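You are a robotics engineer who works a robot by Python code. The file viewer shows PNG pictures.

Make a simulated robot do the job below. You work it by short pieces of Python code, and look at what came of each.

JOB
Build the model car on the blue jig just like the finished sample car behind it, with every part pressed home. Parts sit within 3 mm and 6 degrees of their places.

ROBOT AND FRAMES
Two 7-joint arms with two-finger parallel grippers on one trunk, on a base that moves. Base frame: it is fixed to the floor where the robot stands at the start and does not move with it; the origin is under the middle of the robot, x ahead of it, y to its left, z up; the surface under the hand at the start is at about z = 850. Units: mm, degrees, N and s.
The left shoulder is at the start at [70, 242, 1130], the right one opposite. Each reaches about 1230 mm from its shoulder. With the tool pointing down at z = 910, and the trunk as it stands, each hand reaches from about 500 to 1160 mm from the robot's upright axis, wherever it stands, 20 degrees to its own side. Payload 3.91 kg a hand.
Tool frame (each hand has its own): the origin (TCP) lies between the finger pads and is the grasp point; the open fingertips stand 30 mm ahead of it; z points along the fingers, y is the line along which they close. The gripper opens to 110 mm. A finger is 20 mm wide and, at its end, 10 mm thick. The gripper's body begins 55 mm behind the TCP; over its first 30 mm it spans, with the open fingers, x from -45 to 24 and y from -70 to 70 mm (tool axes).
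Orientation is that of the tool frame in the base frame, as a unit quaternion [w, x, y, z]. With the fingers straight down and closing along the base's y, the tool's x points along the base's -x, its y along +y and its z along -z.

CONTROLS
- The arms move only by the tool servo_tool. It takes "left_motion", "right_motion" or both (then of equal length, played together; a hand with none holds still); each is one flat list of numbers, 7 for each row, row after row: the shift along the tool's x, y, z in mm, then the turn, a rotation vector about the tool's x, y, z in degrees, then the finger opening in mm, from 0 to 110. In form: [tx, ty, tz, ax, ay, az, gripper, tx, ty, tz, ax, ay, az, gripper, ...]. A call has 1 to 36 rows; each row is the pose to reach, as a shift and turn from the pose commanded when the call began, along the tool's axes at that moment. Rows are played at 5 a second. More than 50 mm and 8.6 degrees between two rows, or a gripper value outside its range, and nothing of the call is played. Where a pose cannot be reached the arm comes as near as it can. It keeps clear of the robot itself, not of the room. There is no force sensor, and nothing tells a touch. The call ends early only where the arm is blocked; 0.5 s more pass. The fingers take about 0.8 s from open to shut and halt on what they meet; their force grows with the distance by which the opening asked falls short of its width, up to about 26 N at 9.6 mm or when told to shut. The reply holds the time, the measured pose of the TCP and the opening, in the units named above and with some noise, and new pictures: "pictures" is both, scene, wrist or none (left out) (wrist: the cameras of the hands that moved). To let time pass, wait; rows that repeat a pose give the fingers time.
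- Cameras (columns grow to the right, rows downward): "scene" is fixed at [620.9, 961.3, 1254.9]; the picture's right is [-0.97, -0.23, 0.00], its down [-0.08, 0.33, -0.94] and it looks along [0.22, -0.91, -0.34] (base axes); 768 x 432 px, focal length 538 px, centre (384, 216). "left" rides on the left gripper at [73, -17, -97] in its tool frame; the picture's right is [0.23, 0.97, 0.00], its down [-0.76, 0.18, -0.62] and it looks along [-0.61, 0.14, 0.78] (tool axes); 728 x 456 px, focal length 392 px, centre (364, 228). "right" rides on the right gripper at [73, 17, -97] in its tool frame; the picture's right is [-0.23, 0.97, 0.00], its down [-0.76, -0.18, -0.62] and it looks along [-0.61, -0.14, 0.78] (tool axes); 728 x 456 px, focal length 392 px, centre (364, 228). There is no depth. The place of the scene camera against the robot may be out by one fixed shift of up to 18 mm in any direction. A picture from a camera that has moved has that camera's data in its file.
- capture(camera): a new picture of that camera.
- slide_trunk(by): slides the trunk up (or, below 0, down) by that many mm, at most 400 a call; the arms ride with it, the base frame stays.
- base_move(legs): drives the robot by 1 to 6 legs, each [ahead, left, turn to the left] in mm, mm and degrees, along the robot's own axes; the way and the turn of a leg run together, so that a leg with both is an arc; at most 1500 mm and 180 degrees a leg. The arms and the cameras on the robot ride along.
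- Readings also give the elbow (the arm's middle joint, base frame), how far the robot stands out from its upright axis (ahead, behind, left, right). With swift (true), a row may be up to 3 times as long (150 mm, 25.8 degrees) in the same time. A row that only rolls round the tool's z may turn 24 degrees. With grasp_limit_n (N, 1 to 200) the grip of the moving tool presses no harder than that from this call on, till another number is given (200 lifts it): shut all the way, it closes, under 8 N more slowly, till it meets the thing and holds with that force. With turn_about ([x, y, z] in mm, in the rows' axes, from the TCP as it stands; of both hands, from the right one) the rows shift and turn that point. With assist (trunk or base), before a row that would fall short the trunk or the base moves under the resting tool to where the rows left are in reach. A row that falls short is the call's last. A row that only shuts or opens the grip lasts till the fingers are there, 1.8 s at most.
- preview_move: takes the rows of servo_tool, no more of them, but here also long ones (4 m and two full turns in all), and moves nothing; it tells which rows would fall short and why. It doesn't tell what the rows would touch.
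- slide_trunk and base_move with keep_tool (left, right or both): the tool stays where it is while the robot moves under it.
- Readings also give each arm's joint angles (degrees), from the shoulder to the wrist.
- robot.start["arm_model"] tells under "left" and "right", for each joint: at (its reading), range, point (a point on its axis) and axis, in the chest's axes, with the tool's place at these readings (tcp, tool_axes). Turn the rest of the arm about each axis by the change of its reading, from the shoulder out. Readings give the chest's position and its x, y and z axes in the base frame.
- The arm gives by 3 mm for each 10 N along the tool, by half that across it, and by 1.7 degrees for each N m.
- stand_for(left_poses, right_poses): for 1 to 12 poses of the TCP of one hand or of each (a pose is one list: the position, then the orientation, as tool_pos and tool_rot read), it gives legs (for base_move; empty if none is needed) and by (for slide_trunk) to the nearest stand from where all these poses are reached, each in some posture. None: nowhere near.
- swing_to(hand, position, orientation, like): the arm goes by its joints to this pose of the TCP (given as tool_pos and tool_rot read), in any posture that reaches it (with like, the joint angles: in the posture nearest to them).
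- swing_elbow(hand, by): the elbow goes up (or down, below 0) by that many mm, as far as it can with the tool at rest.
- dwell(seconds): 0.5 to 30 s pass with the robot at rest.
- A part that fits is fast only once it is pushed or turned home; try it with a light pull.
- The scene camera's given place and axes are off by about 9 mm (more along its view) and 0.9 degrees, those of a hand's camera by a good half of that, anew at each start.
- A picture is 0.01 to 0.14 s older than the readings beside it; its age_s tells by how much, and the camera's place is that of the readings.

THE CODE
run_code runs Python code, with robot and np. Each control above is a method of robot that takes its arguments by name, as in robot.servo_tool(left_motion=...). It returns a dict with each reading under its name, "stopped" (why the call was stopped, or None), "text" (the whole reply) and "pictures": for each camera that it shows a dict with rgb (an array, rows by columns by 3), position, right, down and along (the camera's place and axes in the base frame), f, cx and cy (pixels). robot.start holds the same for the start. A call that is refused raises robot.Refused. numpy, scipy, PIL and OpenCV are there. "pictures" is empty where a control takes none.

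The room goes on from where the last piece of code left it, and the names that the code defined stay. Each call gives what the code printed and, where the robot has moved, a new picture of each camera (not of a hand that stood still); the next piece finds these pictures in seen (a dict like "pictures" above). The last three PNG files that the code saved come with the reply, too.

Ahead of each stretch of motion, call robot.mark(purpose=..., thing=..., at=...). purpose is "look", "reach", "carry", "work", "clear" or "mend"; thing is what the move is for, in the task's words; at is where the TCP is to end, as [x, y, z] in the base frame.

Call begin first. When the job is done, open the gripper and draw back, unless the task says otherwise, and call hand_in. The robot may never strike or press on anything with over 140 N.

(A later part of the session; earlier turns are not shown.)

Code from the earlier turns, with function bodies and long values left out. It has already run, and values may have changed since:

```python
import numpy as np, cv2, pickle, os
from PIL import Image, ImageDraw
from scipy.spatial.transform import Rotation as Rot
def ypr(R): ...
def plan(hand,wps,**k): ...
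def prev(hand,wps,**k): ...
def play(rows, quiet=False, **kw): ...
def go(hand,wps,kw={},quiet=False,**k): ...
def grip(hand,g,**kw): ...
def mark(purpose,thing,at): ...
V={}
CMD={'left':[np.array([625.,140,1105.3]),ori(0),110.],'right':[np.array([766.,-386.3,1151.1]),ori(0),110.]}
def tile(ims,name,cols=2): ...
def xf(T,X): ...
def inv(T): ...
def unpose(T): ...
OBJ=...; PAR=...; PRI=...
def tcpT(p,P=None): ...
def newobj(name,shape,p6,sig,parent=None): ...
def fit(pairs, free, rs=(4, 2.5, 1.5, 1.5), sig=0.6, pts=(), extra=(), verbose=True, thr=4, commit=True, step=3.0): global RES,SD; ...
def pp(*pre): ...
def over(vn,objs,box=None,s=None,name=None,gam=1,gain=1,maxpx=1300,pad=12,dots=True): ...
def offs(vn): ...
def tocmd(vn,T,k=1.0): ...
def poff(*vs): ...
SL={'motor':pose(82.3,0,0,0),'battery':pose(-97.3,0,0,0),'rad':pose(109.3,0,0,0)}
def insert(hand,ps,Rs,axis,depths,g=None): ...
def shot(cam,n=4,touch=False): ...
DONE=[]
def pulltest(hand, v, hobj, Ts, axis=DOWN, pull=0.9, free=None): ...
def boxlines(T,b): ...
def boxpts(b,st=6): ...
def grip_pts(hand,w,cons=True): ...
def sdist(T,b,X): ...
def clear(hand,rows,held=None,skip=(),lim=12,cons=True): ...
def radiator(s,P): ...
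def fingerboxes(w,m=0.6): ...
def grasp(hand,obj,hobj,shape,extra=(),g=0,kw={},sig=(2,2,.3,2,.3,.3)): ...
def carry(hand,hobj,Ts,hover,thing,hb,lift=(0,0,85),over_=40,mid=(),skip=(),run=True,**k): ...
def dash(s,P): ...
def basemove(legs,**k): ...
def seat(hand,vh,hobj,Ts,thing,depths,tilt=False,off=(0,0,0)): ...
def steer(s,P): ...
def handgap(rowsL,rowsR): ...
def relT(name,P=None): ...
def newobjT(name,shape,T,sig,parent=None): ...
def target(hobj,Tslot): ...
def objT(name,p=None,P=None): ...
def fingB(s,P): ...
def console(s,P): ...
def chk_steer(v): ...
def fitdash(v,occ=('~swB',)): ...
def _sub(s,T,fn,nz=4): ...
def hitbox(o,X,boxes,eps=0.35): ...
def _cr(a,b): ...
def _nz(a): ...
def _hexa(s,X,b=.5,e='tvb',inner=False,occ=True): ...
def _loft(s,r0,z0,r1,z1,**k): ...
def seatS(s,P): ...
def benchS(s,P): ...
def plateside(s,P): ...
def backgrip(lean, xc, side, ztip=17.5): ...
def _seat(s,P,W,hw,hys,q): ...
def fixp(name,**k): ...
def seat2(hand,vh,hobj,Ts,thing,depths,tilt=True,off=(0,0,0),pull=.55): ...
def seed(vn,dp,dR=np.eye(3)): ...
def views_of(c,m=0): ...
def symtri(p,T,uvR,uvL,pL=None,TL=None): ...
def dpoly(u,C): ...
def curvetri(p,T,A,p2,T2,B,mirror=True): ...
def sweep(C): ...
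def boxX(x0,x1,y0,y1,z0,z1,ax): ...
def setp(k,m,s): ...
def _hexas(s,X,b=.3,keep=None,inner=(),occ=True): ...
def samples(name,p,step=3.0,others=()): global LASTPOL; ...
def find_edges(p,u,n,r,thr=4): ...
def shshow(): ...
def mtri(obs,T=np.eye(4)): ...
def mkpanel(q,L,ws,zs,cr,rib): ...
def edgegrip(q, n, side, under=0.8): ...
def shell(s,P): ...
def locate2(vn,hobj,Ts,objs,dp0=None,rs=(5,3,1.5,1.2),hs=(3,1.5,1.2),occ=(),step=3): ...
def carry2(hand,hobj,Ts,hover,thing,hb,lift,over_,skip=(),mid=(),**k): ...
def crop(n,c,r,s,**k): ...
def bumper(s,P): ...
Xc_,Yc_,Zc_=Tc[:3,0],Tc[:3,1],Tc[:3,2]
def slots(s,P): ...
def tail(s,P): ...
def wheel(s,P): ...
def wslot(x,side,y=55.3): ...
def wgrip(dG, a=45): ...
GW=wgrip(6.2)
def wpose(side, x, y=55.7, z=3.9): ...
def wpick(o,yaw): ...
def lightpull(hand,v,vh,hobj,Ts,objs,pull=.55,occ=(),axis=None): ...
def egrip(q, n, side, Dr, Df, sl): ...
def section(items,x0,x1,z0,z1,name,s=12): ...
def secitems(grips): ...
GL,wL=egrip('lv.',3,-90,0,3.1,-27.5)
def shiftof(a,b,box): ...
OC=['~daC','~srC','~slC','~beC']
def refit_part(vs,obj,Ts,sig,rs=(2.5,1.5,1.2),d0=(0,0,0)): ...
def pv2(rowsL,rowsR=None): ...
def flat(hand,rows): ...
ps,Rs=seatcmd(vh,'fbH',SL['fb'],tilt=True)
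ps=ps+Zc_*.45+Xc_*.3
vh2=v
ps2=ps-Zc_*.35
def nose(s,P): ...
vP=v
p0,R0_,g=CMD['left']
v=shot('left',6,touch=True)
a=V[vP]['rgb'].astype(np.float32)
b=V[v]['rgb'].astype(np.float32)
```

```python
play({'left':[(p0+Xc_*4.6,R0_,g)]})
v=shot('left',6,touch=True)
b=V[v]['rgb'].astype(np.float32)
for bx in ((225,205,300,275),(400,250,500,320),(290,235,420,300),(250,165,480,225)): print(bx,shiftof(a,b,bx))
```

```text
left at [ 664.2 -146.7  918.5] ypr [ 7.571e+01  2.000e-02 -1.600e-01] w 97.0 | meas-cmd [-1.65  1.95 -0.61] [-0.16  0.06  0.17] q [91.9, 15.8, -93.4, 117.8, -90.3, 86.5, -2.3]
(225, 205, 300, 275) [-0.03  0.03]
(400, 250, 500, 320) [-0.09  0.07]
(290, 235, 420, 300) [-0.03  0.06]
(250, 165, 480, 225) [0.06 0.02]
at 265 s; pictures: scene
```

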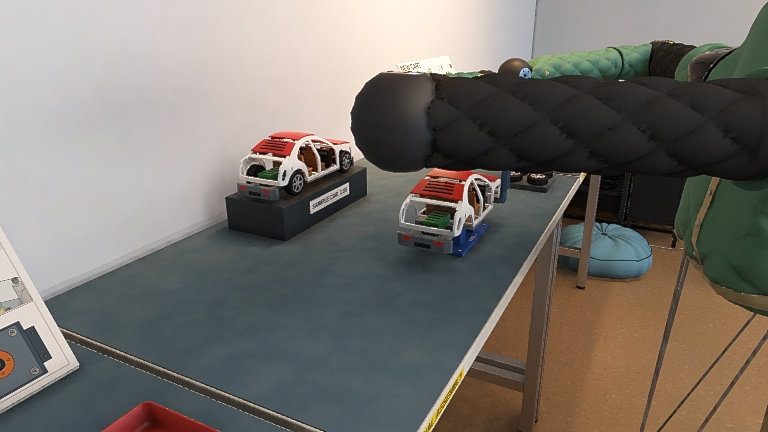

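```python
newobjT('fbC',bumper,SL['fb'],(.3,.1,.3,.1,.1,.1),'car'); DONE.append('fbC')
pn=p0+Xc_*3.7
Rpark=Rs*1; Rpark=(objT('car')@SL['lv']@GL)[:3,:3]; ppark=np.array([895,215,1066.])
def slerp2(Ra,Rb,t): return (Rot.from_matrix(Ra)*Rot.from_rotvec((Rot.from_matrix(Ra).inv()*Rot.from_matrix(Rb)).as_rotvec()*t)).as_matrix()
w=[(pn+Xc_*10+[0,0,30],R0_,110,30),(pn+Xc_*10+[20,0,125],slerp2(R0_,Rpark,.08),110),(np.array([790,0,1075.]),slerp2(R0_,Rpark,.5),90),(ppark,Rpark,70)]
print(prev('left',w,blend=35)); rows=plan('left',w,blend=35)
c=clear('left',rows[1:],lim=25,cons=False); print(np.round(min(handgap(rows,[tuple(CMD['right'])]*len(rows)))))
for r in rows[:5]: print(np.round(xf(inv(objT('car')),r[0]+np.array([-1.8,.4,-1])),1),r[2])
```

```text
(17, 'every row is in reach')
clearance (16 rows): {('fingers', 'car'): (7.4, 0)}
109.0
[141.5  -0.3  22.4] 19.600379315057396
[144.8  -0.2  33.4] 58.80113794517218
[147.4   1.6  51.8] 98.00189657528698
[147.4   6.2  78.2] 110.0
[144.5  14.9 118.4] 110.0
at 265 s; pictures: scene
```

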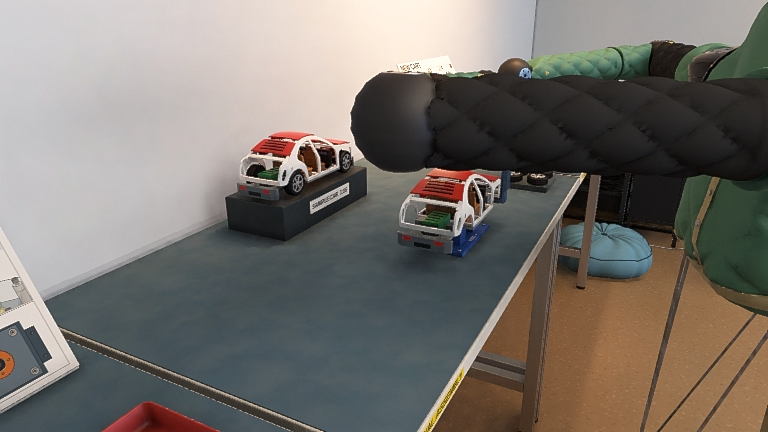

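```python
mark('clear','front bumper',ppark)
play({'left':[(pn,R0_,110)]})
rows=plan('left',w,blend=35); play({'left':rows})
mark('reach','wheel',CMD['right'][0]-[120,0,0])
basemove([[-120,0,0]])
vW=shot('right',6); vK=shot('left',4)
print(CMD['right'][0],ypr(CMD['right'][1]),CMD['left'][0], vW,vK)
Image.fromarray(V[vW]['rgb'].astype(np.uint8)).resize((1456,912),Image.LANCZOS).save('a.png')
```

```text
left at [ 664.7 -147.3  916.2] ypr [75.62  0.39  0.13] w 110.2 | meas-cmd [-1.37  0.48 -2.91] [0.27 0.25 0.08] q [91.9, 15.6, -93.5, 117.6, -90.1, 86.8, -2.3]
left at [ 893.2  214.9 1064.8] ypr [ 1.6596e+02 -8.0000e-02  2.7140e+01] w 75.2 | meas-cmd [-1.8 -0.1 -1.2] [ 0.38 -0.03  0.02] q [93.3, 52.1, -82.5, 100.5, -64.3, 83.4, 35.3]
None [122.1  -2.5  -0. ] [ 2.1 -0.4  0.2] [9.1, -1.1, 1129.1]
left at [ 772.5  215.8 1063.9] ypr [1.6604e+02 6.0000e-02 2.7160e+01] w 70.1 | meas-cmd [-1.74 -4.   -2.1 ] [ 0.39  0.1  -0.1 ] q [93.2, 52.0, -82.5, 100.3, -64.3, 83.4, 35.1]
right at [ 580.9 -398.8  973.1] ypr [-134.87  -44.97   -0.43] w 60.2 | meas-cmd [-4.51 -3.79  1.02] [ 0.2   0.23 -0.58] q [79.2, 93.8, -81.9, 133.7, -85.7, 42.8, -8.0]
[ 585.41073917 -395.0081533   972.08471802] [-1.33991172e+02 -4.49948648e+01  2.78309568e-03] [ 774.23607455  219.79659939 1066.        ] R47 L91
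at 271 s; pictures: scene, right, left, a.png
```

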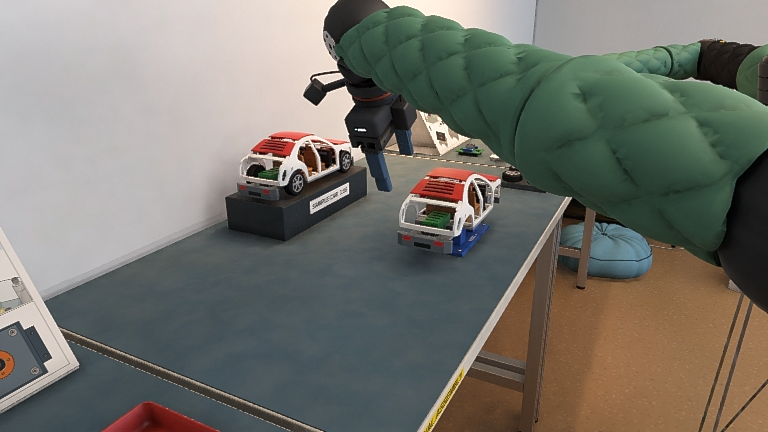

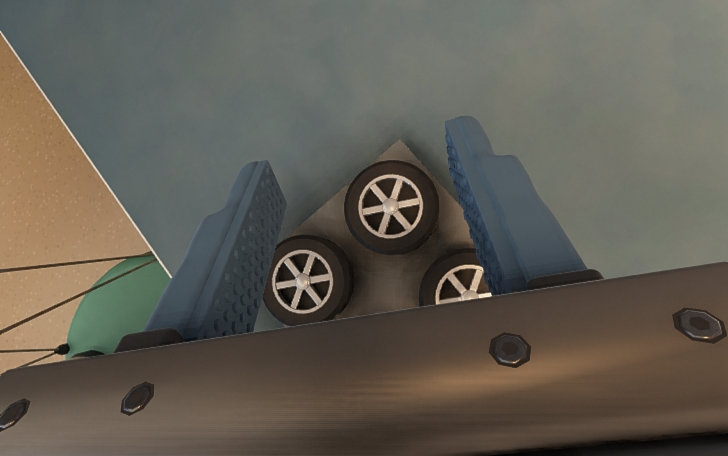

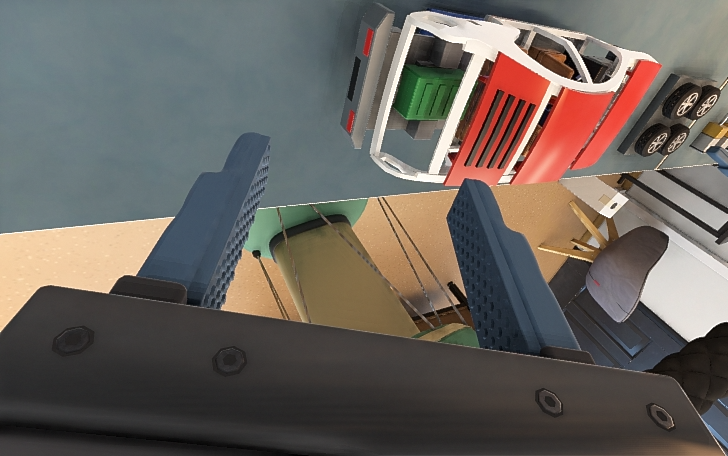

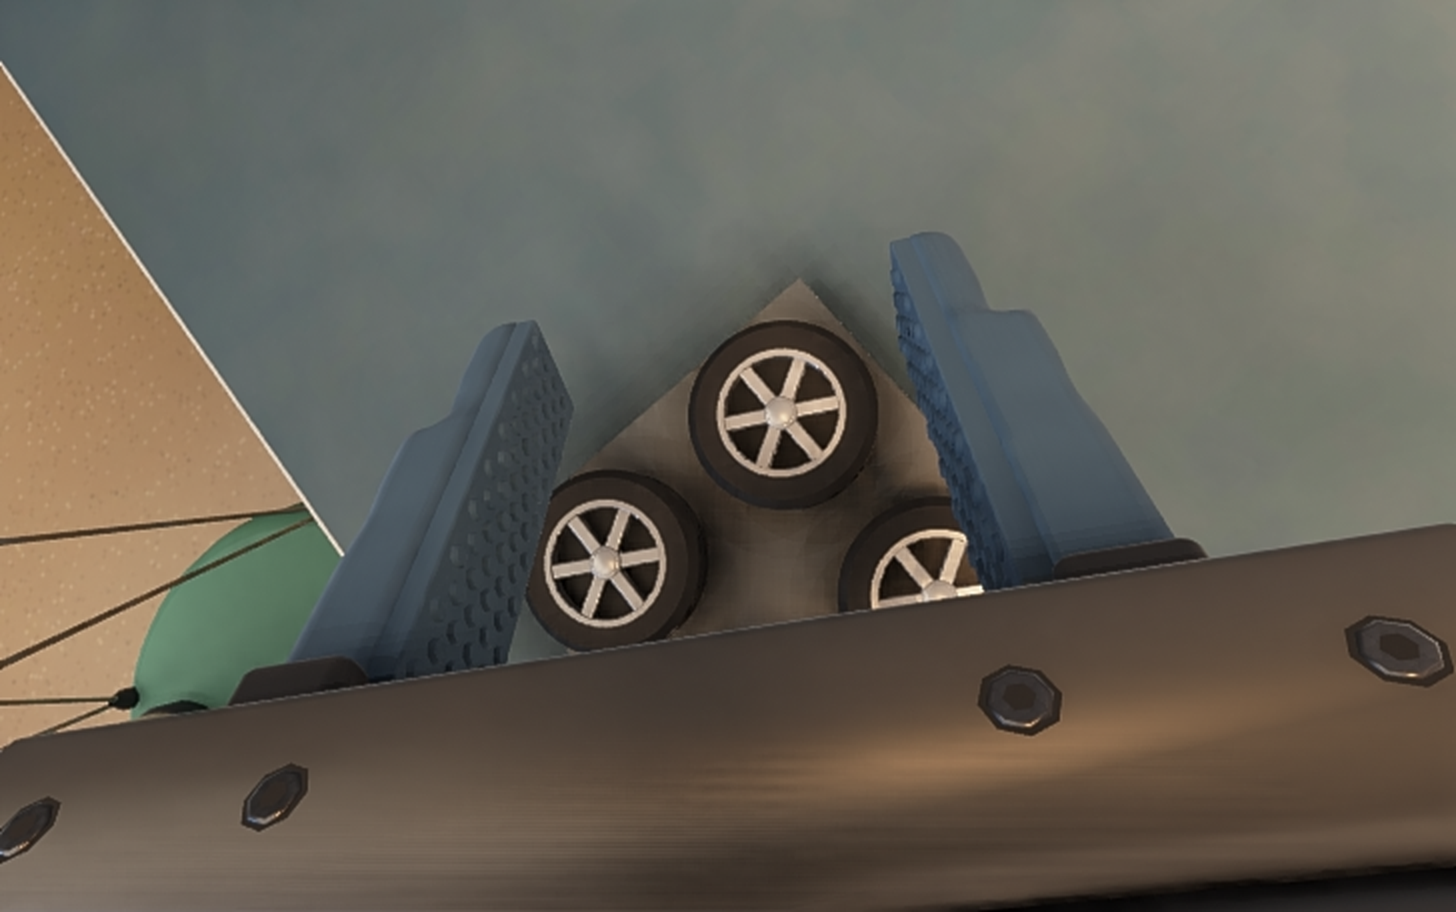

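```python
def mc(vn):
    p=V[vn]; T0=p['T0']; return T0[:3,3]-p['cmd'][0],Rot.from_matrix(T0[:3,:3]@p['cmd'][1].T).as_rotvec(degrees=True)
for n in ('R44','R45','R46','R47','L91'): print(n,*[np.round(x,2) for x in mc(n)])
seed(vK,mc(vK)[0]+[0,-1.2,-.5],Rot.from_rotvec(mc(vK)[1],degrees=True).as_matrix())
KO=['shC','hdC','rfC','lvC','rbC','tbC','btC']
fit({vK:['shC','hdC','rfC','tbC','btC','~lvC','~rbC']+OC},['v_'+vK+'.'],rs=(4,2.5,1.5,1.2)); poff(vK)
refit_part([vK],'lvC',SL['lv'],(1.5,.05,1.5,.3,.3,.05))
refit_part([vK],'rfC',SL['rf'],(1.5,.05,1.5,.3,.3,.05))
over(vK,KO,name='a.png',box=(330,0,670,200))
```

```text
R44 [-0.14  0.39  2.33] [ 0.5   0.42 -0.1 ]
R45 [1.45 4.92 1.77] [ 0.76  0.21 -0.01]
R46 [-2.11  0.87  0.61] [ 0.02  0.14 -0.2 ]
R47 [-5.42 -3.98  0.24] [ 0.14  0.24 -0.54]
L91 [-2.23 -4.75 -2.05] [ 0.38  0.02 -0.18]
L91/shC 197/294 0.36 | L91/hdC 109/109 0.41 | L91/rfC 101/116 0.51 | L91/tbC 99/99 0.08 | L91/btC 55/57 0.50
L91 true-cmd [-2.26 -5.02 -2.27] [ 0.68 -0.13 -0.21]
L91/lvC 128/129 0.11
['L91'] lvC [-0.46  0.01 -0.21  0.41  0.01 -0.02]
L91/rfC 104/114 0.22
['L91'] rfC [-0.   -0.01  0.07 -0.01  0.54  0.  ]
at 271 s; pictures: a.png
```

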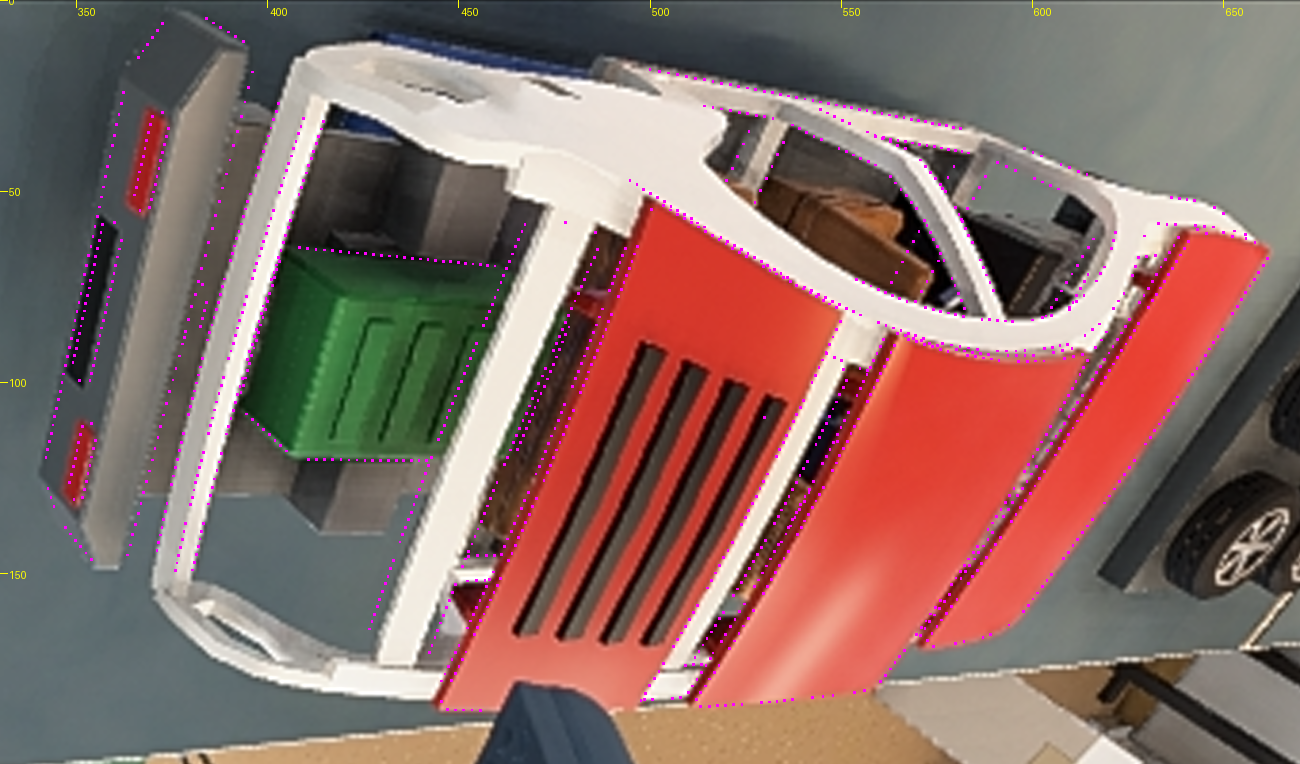

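```python
pp('rbC.','rbS.','tbC.','tb.'); print(np.round(unpose(SL['rb']),2), 'post' in OBJ['rbC'])
keepb={k:(PAR[k],PRI[k]) for k in PAR if k.startswith('rbC.')}
vs=['L70','L71','L72','L73','L75','L76','L80','L81',vK]
for k in 'xyz': PRI['rbC.'+k]=(PAR['rbC.'+k],2.)
for n in vs:
    for k in keepb: PAR[k]=keepb[k][0]
    fit({n:['rbC','~shC']},['rbC.'],rs=(2.5,1.5,1.2),verbose=False,step=2); print(n,np.round(unpose(inv(SL['rb'])@relT('rbC')),2))
for k in keepb: PAR[k]=keepb[k][0]
fit({n:['rbC','~shC'] for n in vs},['rbC.'],rs=(2.5,1.5,1.2),step=2); print(np.round(unpose(inv(SL['rb'])@relT('rbC')),2))
over(vK,['rbC','car','tbC'],name='a.png',box=(335,0,440,165))
```

```text
rbC. x=-144.70(0.00) y=0.00(0.00) z=-14.60(0.00) a=180.00(0.00) b=0.00(0.00) c=0.00(0.00)
rbS. x=-144.31(0.00) y=-0.00(0.00) z=-14.73(0.00) a=180.00(0.00) b=0.00(0.00) c=0.00(0.00)
tbC. x=0.00(0.00) y=0.00(0.00) z=0.00(0.00) a=0.00(0.00) b=0.00(0.00) c=0.00(0.00)
tb. x0=-139.53(0.00) x1=-135.29(0.00) z0=11.24(0.00) z1=19.34(0.00) bx=-1.71(0.00) dx=0.05(0.00)
[-144.55    0.    -14.85  180.      0.      0.  ] False
L70 [ 0.27 -1.33  2.2   0.03  0.   -0.01]
L71 [-0.07  3.37 -6.63 -0.01  0.52 -0.01]
L72 [ 0.31 -0.63  1.    0.08 -0.3  -0.04]
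L73 [ 0.23  0.26 -0.36  0.01 -0.3  -0.05]
L75 [ 0.25  1.88 -2.06  0.31  0.11  0.01]
L76 [ 0.12  0.94 -0.63  0.18 -0.05 -0.05]
L80 [-0.38 -0.23  1.45 -0.11  0.07  0.07]
L81 [ 0.19 -0.08  0.46 -0.19  0.04  0.04]
L91 [ 0.76  0.18 -0.61  0.18  0.13  0.12]
L70/rbC 82/107 0.38 | L71/rbC 91/118 0.47 | L72/rbC 87/120 0.38 | L73/rbC 96/120 0.38 | L75/rbC 91/118 0.37 | L76/rbC 91/118 0.48 | L80/rbC 62/74 0.75 | L81/rbC 50/57 0.83 | L91/rbC 160/190 0.35
[ 0.29  0.63 -0.94  0.14  0.1   0.85]
at 271 s; pictures: a.png
```

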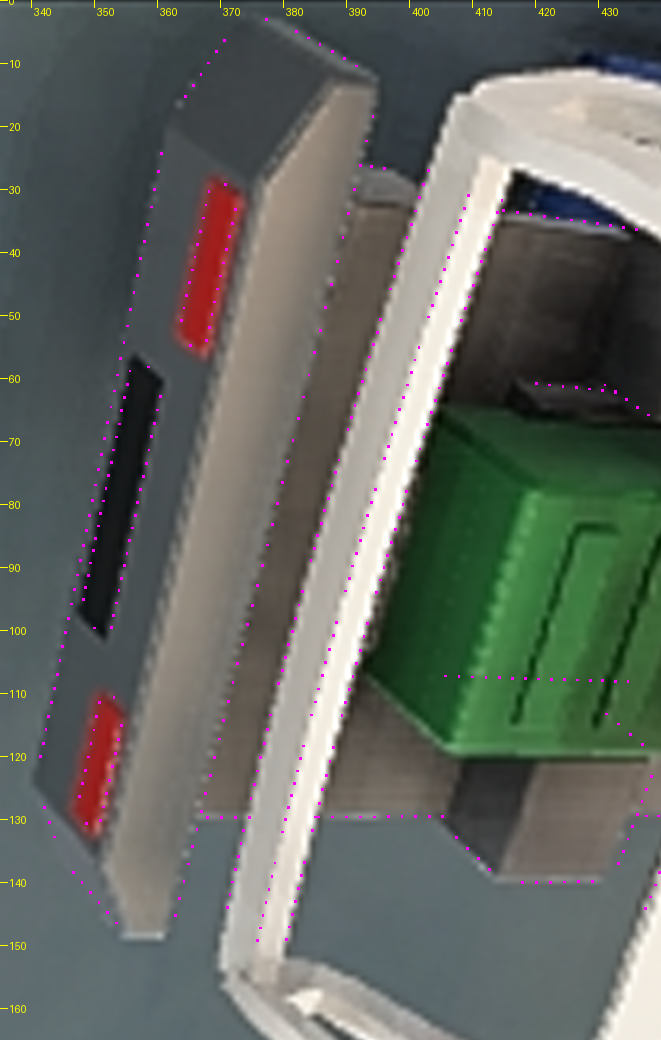

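```python
for k in keepb: PAR[k],PRI[k]=keepb[k]
fixp('lvC',x=(-86.5,.3),y=(0,.1),z=(50.7,.3),a=(0,.1),b=(0,.1),c=(0,.1)); fixp('rfC',x=(-30.3,.3),y=(0,.1),z=(71.5,.3),a=(0,.1),b=(0,.1),c=(0,.1))
CMD['right'][0]=CMD['right'][0]+np.array([-3.2,-4.6,-.3]); CMD['right'][1]=Rot.from_rotvec([.1,.08,-.34],degrees=True).as_matrix()@CMD['right'][1]
CMD['left'][0]=CMD['left'][0]+np.array([-.3,-4.4,-.6])
V[vW]['cmd']=[CMD['right'][0].copy(),CMD['right'][1].copy(),CMD['right'][2]]
pp('wh.','w1T.','w2T.','w3T.','w4T.','wfS.','wrS.'); print(np.round(GW,2)); print({k:np.round(SL[k],2) for k in SL if k[0]=='w' and k in('wFL','wRR')})
print({k:v for k,v in OBJ['w1T'].items() if k!='shape'}, PRI['w1T.x'],PRI['w1T.z'])
over(vW,['w1T','w2T','w3T'],name='a.png',pad=20)
```

```text
wh. R=25.41(0.00) rs=23.12(0.00) ch=2.66(0.00) W=17.98(0.00) ro=17.14(0.00) ri=15.05(0.00) zr=0.02(0.00) sw=1.80(0.00) ar=2.50(0.00) al=12.00(0.00)
w1T. x=593.89(0.00) y=-389.00(0.00) z=880.00(0.00) a=15.81(0.00) b=0.00(0.00) c=-0.00(0.00)
w2T. x=533.43(0.00) y=-374.10(0.00) z=879.37(0.00) a=15.50(0.00) b=0.00(0.00) c=-0.00(0.00)
w3T. x=578.23(0.00) y=-449.62(0.00) z=879.34(0.00) a=15.53(0.00) b=0.00(0.00) c=-0.00(0.00)
w4T. x=518.15(0.00) y=-434.12(0.00) z=879.32(0.00) a=14.78(0.00) b=0.00(0.00) c=-0.00(0.00)
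wfS. x=89.68(0.00) y=-56.06(0.00) z=4.92(0.00) a=0.00(0.00) b=-0.08(0.00) c=-0.00(0.00)
wrS. x=-94.01(0.00) y=-55.56(0.00) z=4.57(0.00) a=0.00(0.00) b=0.13(0.00) c=-0.00(0.00)
[[ -0.     1.    -0.     0.  ]
 [  0.71   0.     0.71 -14.14]
 [  0.71   0.    -0.71  22.08]
 [  0.     0.     0.     1.  ]]
{'wFL': array([[ 1.  , -0.  ,  0.  , 90.02],
       [ 0.  ,  0.  ,  1.  , 55.7 ],
       [-0.  , -1.  ,  0.  ,  3.9 ],
       [ 0.  ,  0.  ,  0.  ,  1.  ]]), 'wRR': array([[ -1.  ,  -0.  ,  -0.  , -93.74],
       [ -0.  ,  -0.  ,  -1.  , -55.7 ],
       [  0.  ,  -1.  ,   0.  ,   3.9 ],
       [  0.  ,   0.  ,   0.  ,   1.  ]])}
{'parent': None, 'fat': 0} (593.9903649134866, 3) (879.5, 1)
at 271 s; pictures: a.png
```

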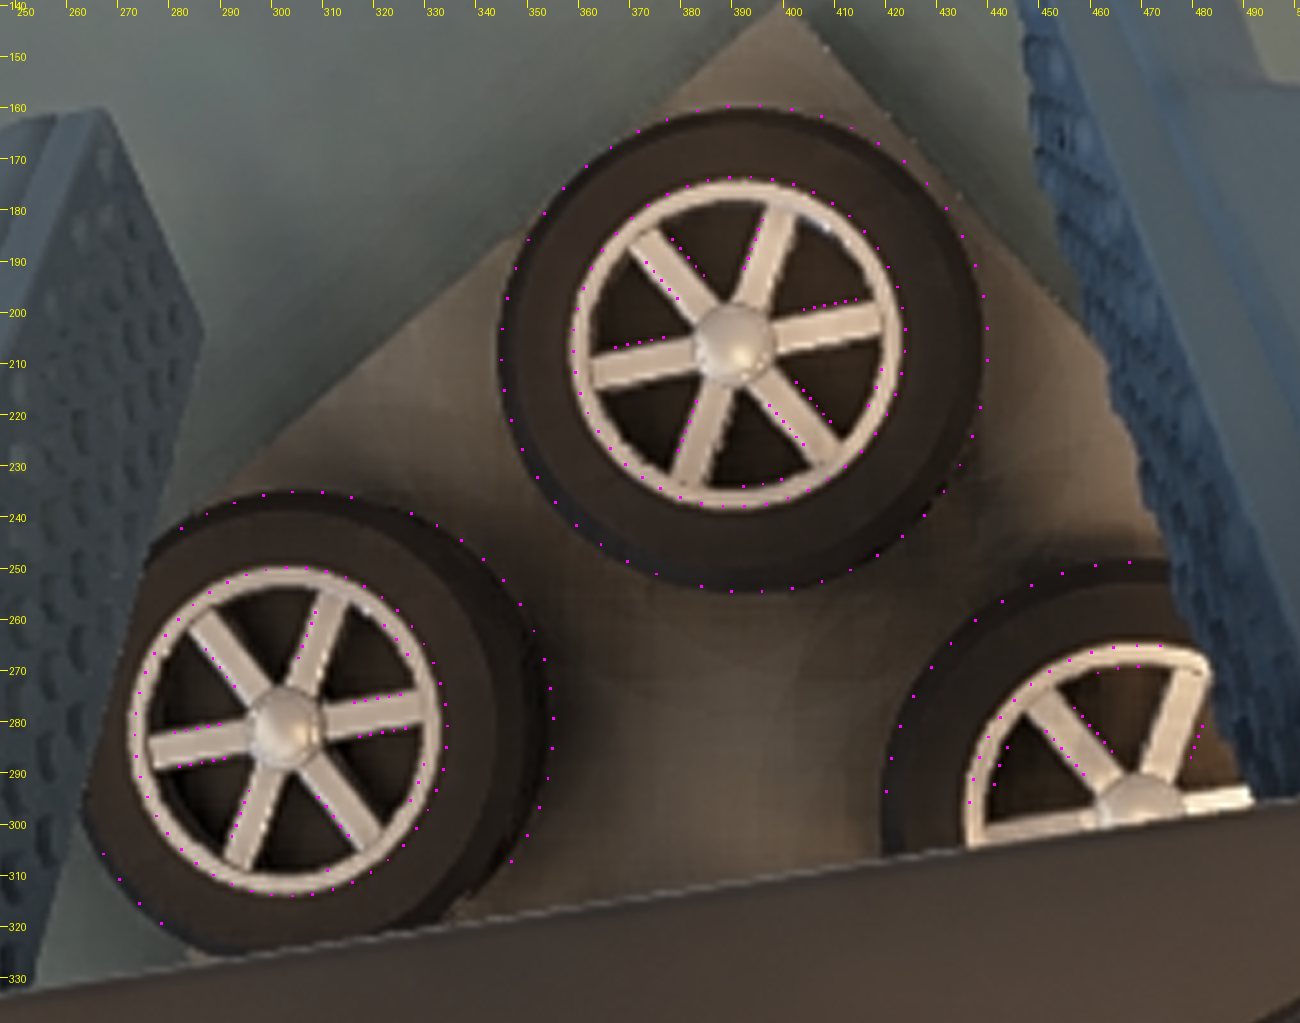

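```python
for o in ('w1T','w2T','w3T','w4T'): fixp(o,x=(PAR[o+'.x'],.7),y=(PAR[o+'.y'],.7),z=(879.5,.25),a=(PAR[o+'.a'],3))
WV={vW:['w1T','w2T','w3T']}
fit(WV,['v_'+vW+'.','w1T.','w2T.','w3T.'],rs=(2.5,1.5,1.2),step=2); poff(vW)
print({k:PRI[k] for k in PAR if k.startswith('wh.')})
fit(WV,['v_'+vW+'.','w1T.','w2T.','w3T.','wh.R','wh.ro','wh.ri','wh.sw'],rs=(1.5,1.2),step=2); poff(vW); pp('wh.','w1T.','w2T.','w3T.')
over(vW,['w1T','w2T','w3T'],name='a.png',pad=10,gam=.7)
print([(n,d) for n,d in views_of(objT('w1T')[:3,3]) if n[0]!='S'])
ims=[crop(n,objT('w2T')[:3,3],40,640,gam=.6) for n in ('L71','L91')]; tile(ims,'b.png',cols=2)
```

```text
R47/w1T 147/147 0.10 | R47/w2T 121/121 0.14 | R47/w3T 48/49 0.10
R47 true-cmd [-2.01  0.38  0.3 ] [-0.    0.17 -0.2 ]
{'wh.R': (26.5, 1), 'wh.rs': (22.8, 1), 'wh.ch': (3.5, 1), 'wh.W': (17.0, 1.5), 'wh.ro': (17.0, 0.7), 'wh.ri': (15.0, 0.7), 'wh.zr': (0.3, 0.5), 'wh.sw': (1.8, 0.1), 'wh.ar': (2.5, 0.2), 'wh.al': (12.0, 2)}
R47/w1T 147/147 0.10 | R47/w2T 121/121 0.13 | R47/w3T 48/49 0.12
R47 true-cmd [-2.01  0.36  0.59] [-0.    0.17 -0.2 ]
wh. R=25.48(0.08) rs=23.12(0.00) ch=2.66(0.00) W=17.98(0.00) ro=17.14(0.06) ri=15.07(0.09) zr=0.02(0.00) sw=1.79(0.04) ar=2.50(0.00) al=12.00(0.00)
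w1T. x=593.59(0.35) y=-389.15(0.35) z=879.54(0.23) a=15.67(0.31) b=-0.00(0.05) c=0.00(0.05)
w2T. x=533.34(0.37) y=-373.85(0.37) z=879.47(0.23) a=15.75(0.35) b=-0.00(0.05) c=0.00(0.05)
w3T. x=578.32(0.36) y=-449.39(0.36) z=879.48(0.25) a=16.55(0.70) b=0.00(0.05) c=-0.00(0.05)
[('R32', 385), ('L70', 451), ('L71', 442), ('L72', 439), ('L73', 440), ('L74', 439), ('L75', 443), ('L76', 444), ('R47', 207), ('L91', 556)]
at 271 s; pictures: a.png, b.png
```

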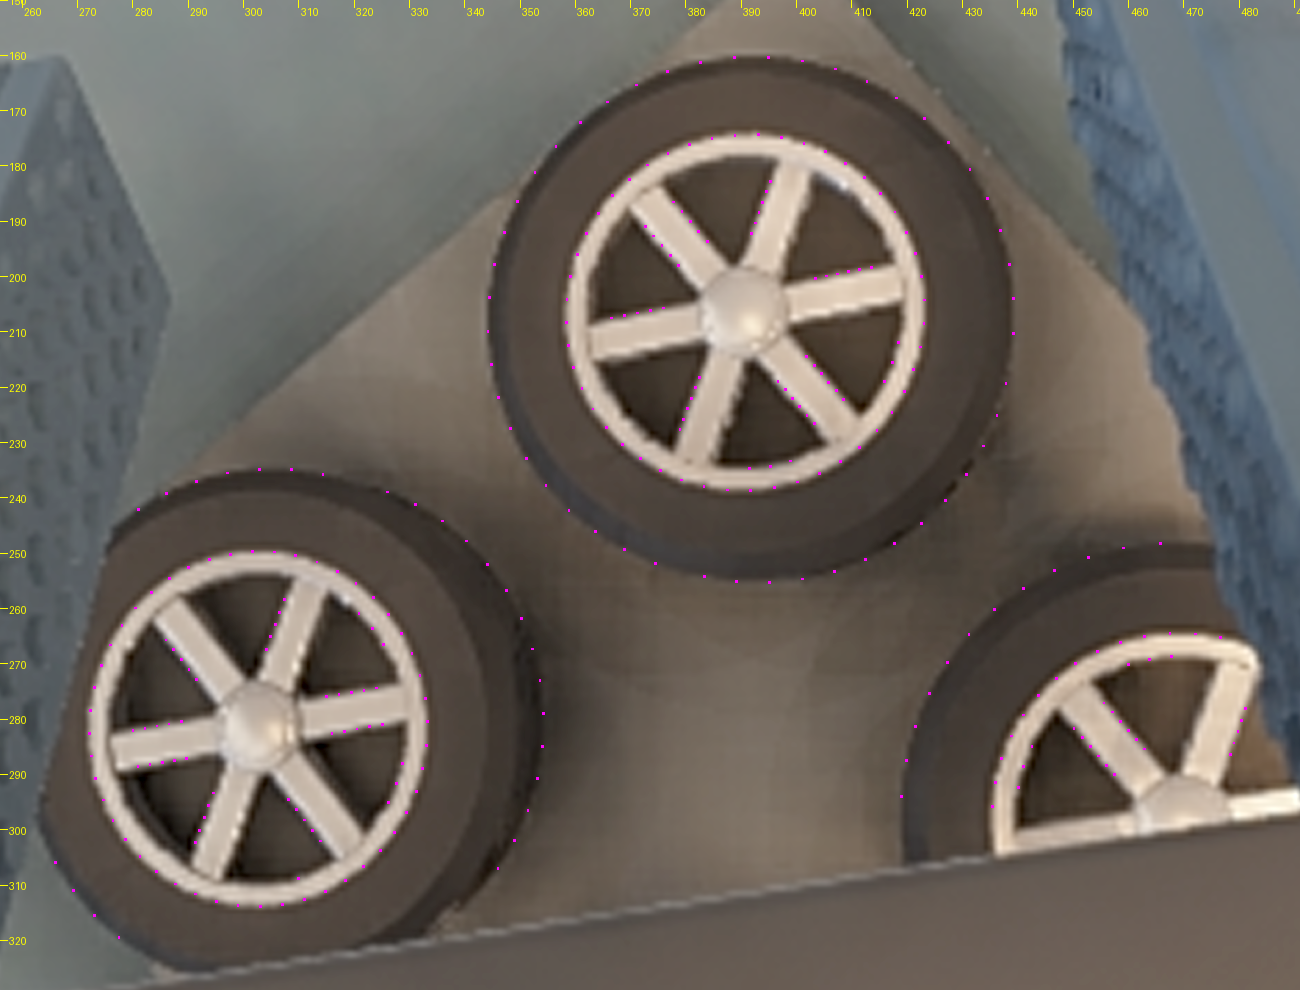

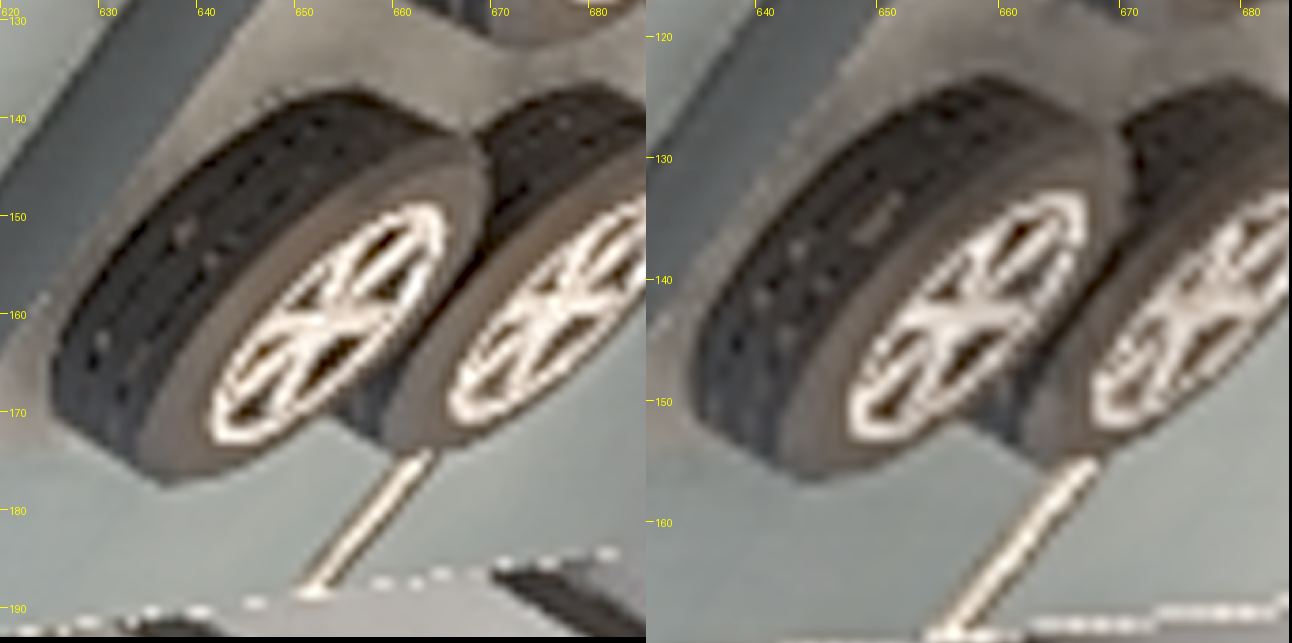

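```python
def wheel_down(vn,o,yaw,others):
    Tw=wpick(o,yaw); T=Tw@GW; p,R=tocmd(vn,T); print(np.round(p,1),np.round(ypr(R),1))
    mark('reach','wheel',p)
    go('right',[(p+[0,0,14],R,58,30),(p,R,57,10)],blend=6)
    v0=shot('right',6); seed(v0,*offs(vn)); fit({v0:[o]+list(others)},['v_'+v0+'.'],rs=(3,2,1.2),step=2); poff(v0)
    Te=inv(Tw)@tcpT(V[v0])@inv(GW); print('pad corner in wheel frame (want 0,0,-6.2)',np.round(xf(inv(Tw)@tcpT(V[v0]),np.array([-10,0,30.])),2),'rot',np.round(unpose(Te)[3:],2))
    return Tw,v0
Tw,v0=wheel_down(vW,'w1T',-134,['w2T','w3T'])
over(v0,['w1T','w2T','w3T'],name='a.png',box=(200,60,560,340),gam=.7)
```

```text
[ 585.7 -399.6  901. ] [-134.   -45.1    0.2]
right at [ 583.3 -397.7  901.8] ypr [-134.59  -45.05   -0.15] w 57.6 | meas-cmd [-2.42  1.93  0.77] [ 0.11  0.21 -0.36] q [73.3, 92.5, -85.5, 132.4, -92.0, 35.5, -8.4]
R48/w1T 175/175 0.27 | R48/w2T 18/19 0.39 | R48/w3T 17/17 0.18
R48 true-cmd [-1.36  0.59  0.04] [-0.05  0.15 -0.18]
pad corner in wheel frame (want 0,0,-6.2) [ 0.32  0.6  -6.75] rot [ 0.02 -0.04 -0.02]
at 272 s; pictures: scene, right, a.png
```

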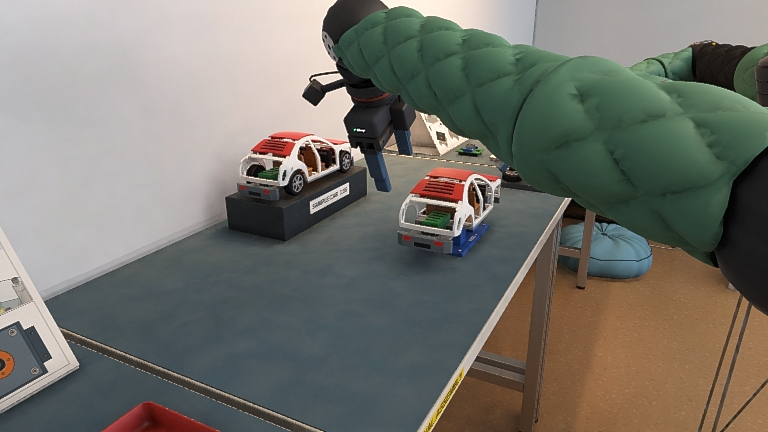

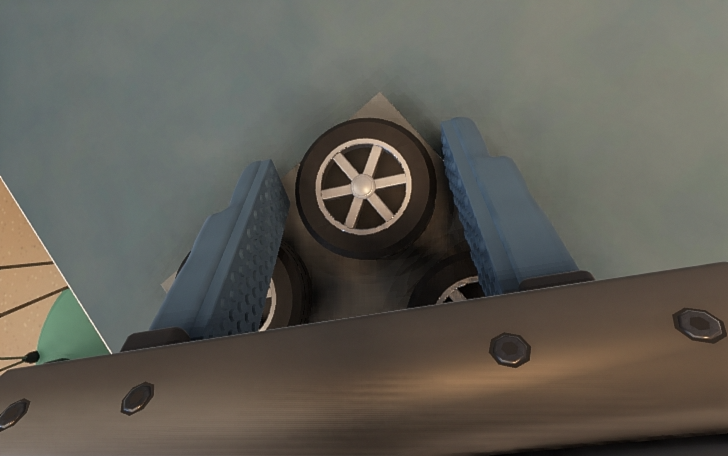

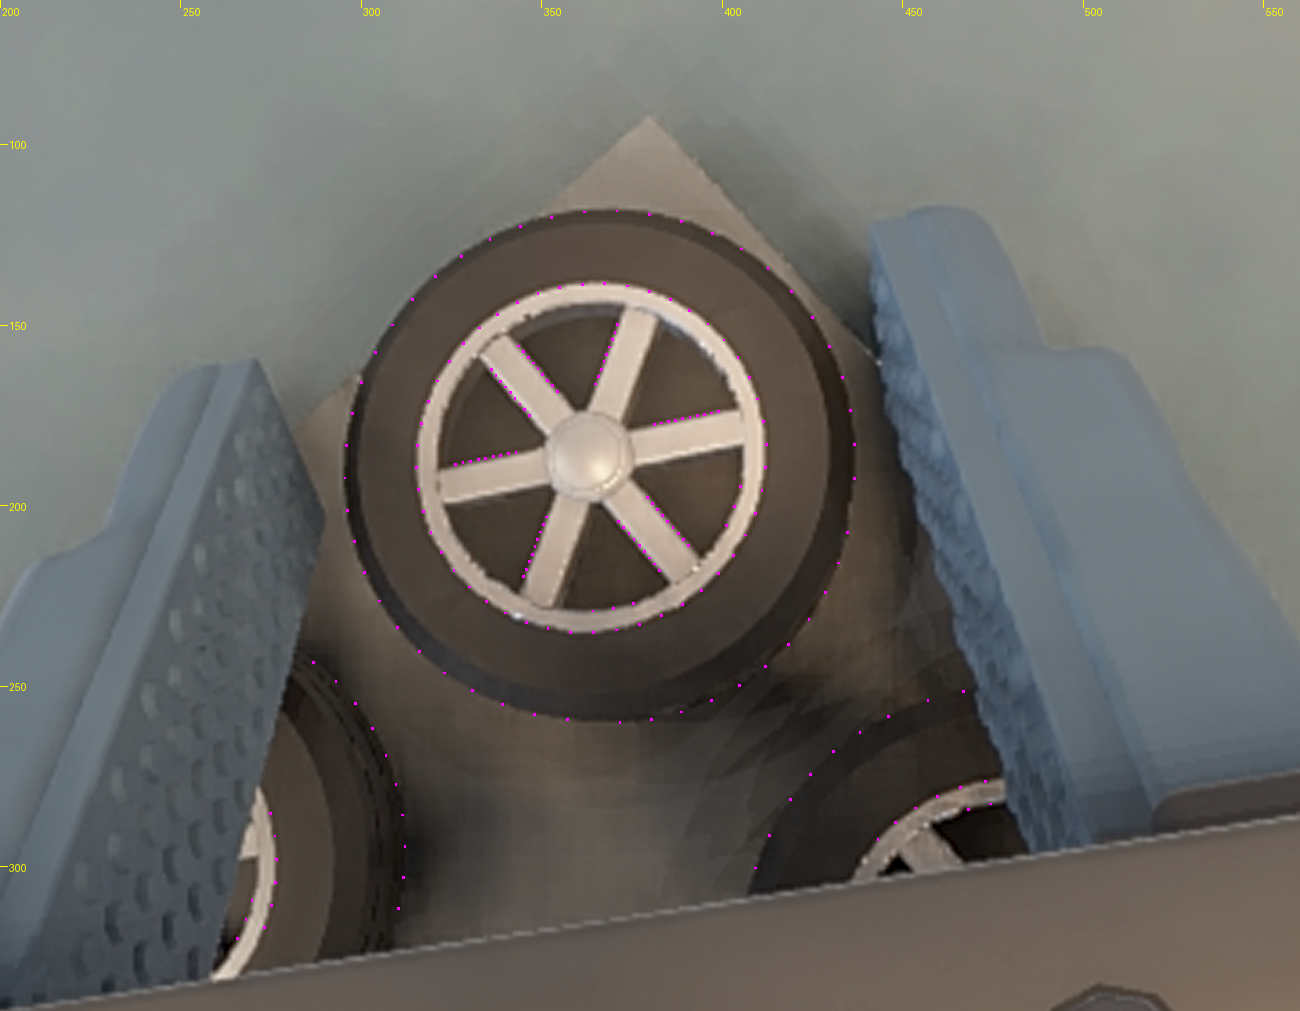

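```python
def wheel_grasp(Tw,v0,name):
    grip('right',0,grasp_limit_n=200); v=shot('right',6)
    Th=inv(tcpT(V[v0]))@Tw
    newobjT(name,wheel,Th,(.7,.7,.7,1.,1.,1.),'tool'); OBJ[name]['fat']=0
    fit({v:[name]},[name+'.'],rs=(3,1.5,1.2),step=2); pp(name+'.')
    print('pad corner in wheel frame',np.round(xf(inv(relT(name)),np.array([-10,0,30.])),2),'rot',np.round(unpose(inv(relT(name))@inv(GW))[3:],2))
    return v
v=wheel_grasp(Tw,v0,'w1H')
over(v,['w1H'],name='a.png',pad=40,gam=.7)
```

```text
right at [ 583.3 -397.9  902.1] ypr [-1.345e+02 -4.476e+01 -9.000e-02] w 49.2 | meas-cmd [-2.42  1.73  1.07] [-0.13  0.38 -0.31] q [73.3, 92.5, -85.4, 132.4, -92.0, 35.8, -8.3]
R49/w1H 164/166 0.16
w1H. x=-5.54(0.10) y=-0.14(0.04) z=24.90(0.16) a=-0.04(0.26) b=1.36(0.33) c=0.29(0.30)
pad corner in wheel frame [ 0.17  0.29 -6.77] rot [-0.21 -0.22 -1.38]
at 274 s; pictures: scene, right, a.png
```

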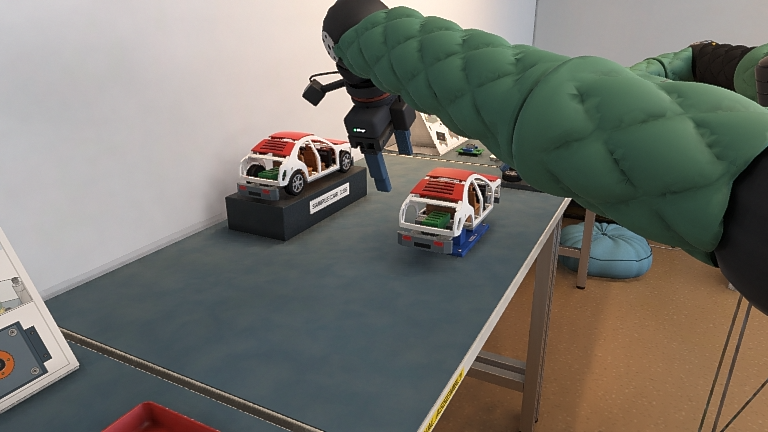

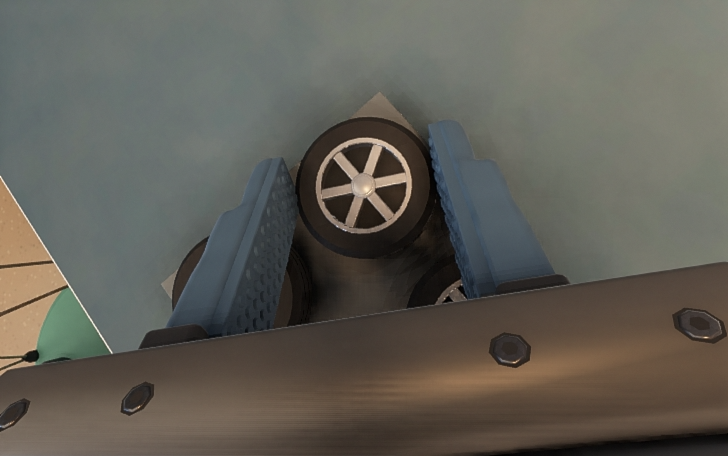

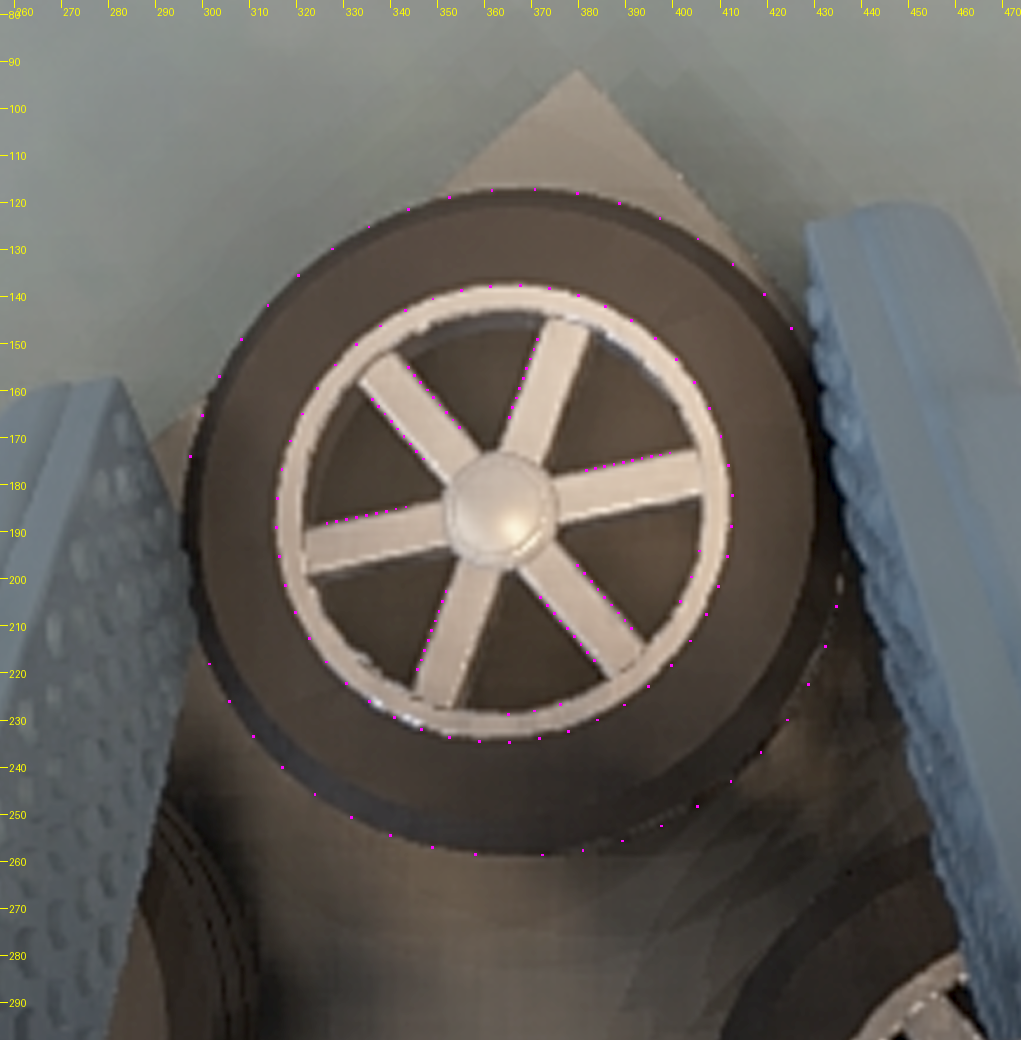

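```python
Th=inv(tcpT(V[v0]))@Tw
newobjT('tmp',wheel,Th,(.7,.7,.7,1.,1.,1.),'tool'); OBJ['tmp']['fat']=0
fit({v0:['tmp']},['tmp.'],rs=(3,1.5,1.2),step=2); pp('tmp.')
print('axle tip in tool, before (flat on tray)',np.round(xf(Th,np.array([0,0,-30.])),2),'same fit',np.round(xf(relT('tmp'),np.array([0,0,-30.])),2),'after',np.round(xf(relT('w1H'),np.array([0,0,-30.])),2))
# allow the rim/spoke height and the shoulder depth to be refined with the flat-lying pictures
fit({vW:['w1T','w2T','w3T'],v0:['w1T','w2T','w3T']},['v_'+vW+'.','v_'+v0+'.','w1T.','w2T.','w3T.','wh.R','wh.ro','wh.ri','wh.sw','wh.ch','wh.zr'],rs=(1.5,1.2),step=2); pp('wh.'); poff(vW,v0)
over(v0,['w1T'],name='a.png',pad=8,gam=.7)
```

```text
R48/tmp 174/175 0.19
tmp. x=-5.72(0.09) y=-0.28(0.04) z=24.70(0.14) a=0.07(0.23) b=1.23(0.32) c=0.20(0.26)
axle tip in tool, before (flat on tray) [-26.86  -0.34  46.02] same fit [-26.47  -0.4   46.37] after [-26.23  -0.26  46.62]
R47/w1T 147/147 0.10 | R47/w2T 120/120 0.13 | R47/w3T 49/49 0.10 | R48/w1T 175/175 0.23 | R48/w2T 18/19 0.28 | R48/w3T 17/17 0.12
wh. R=25.48(0.09) rs=23.12(0.00) ch=2.09(0.28) W=17.98(0.00) ro=17.16(0.05) ri=15.15(0.07) zr=0.06(0.21) sw=1.77(0.03) ar=2.50(0.00) al=12.00(0.00)
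R47 true-cmd [-2.02  0.38  1.08] [ 0.02  0.17 -0.2 ]
R48 true-cmd [-1.38  0.64  0.4 ] [-0.02  0.13 -0.16]
at 274 s; pictures: a.png
```

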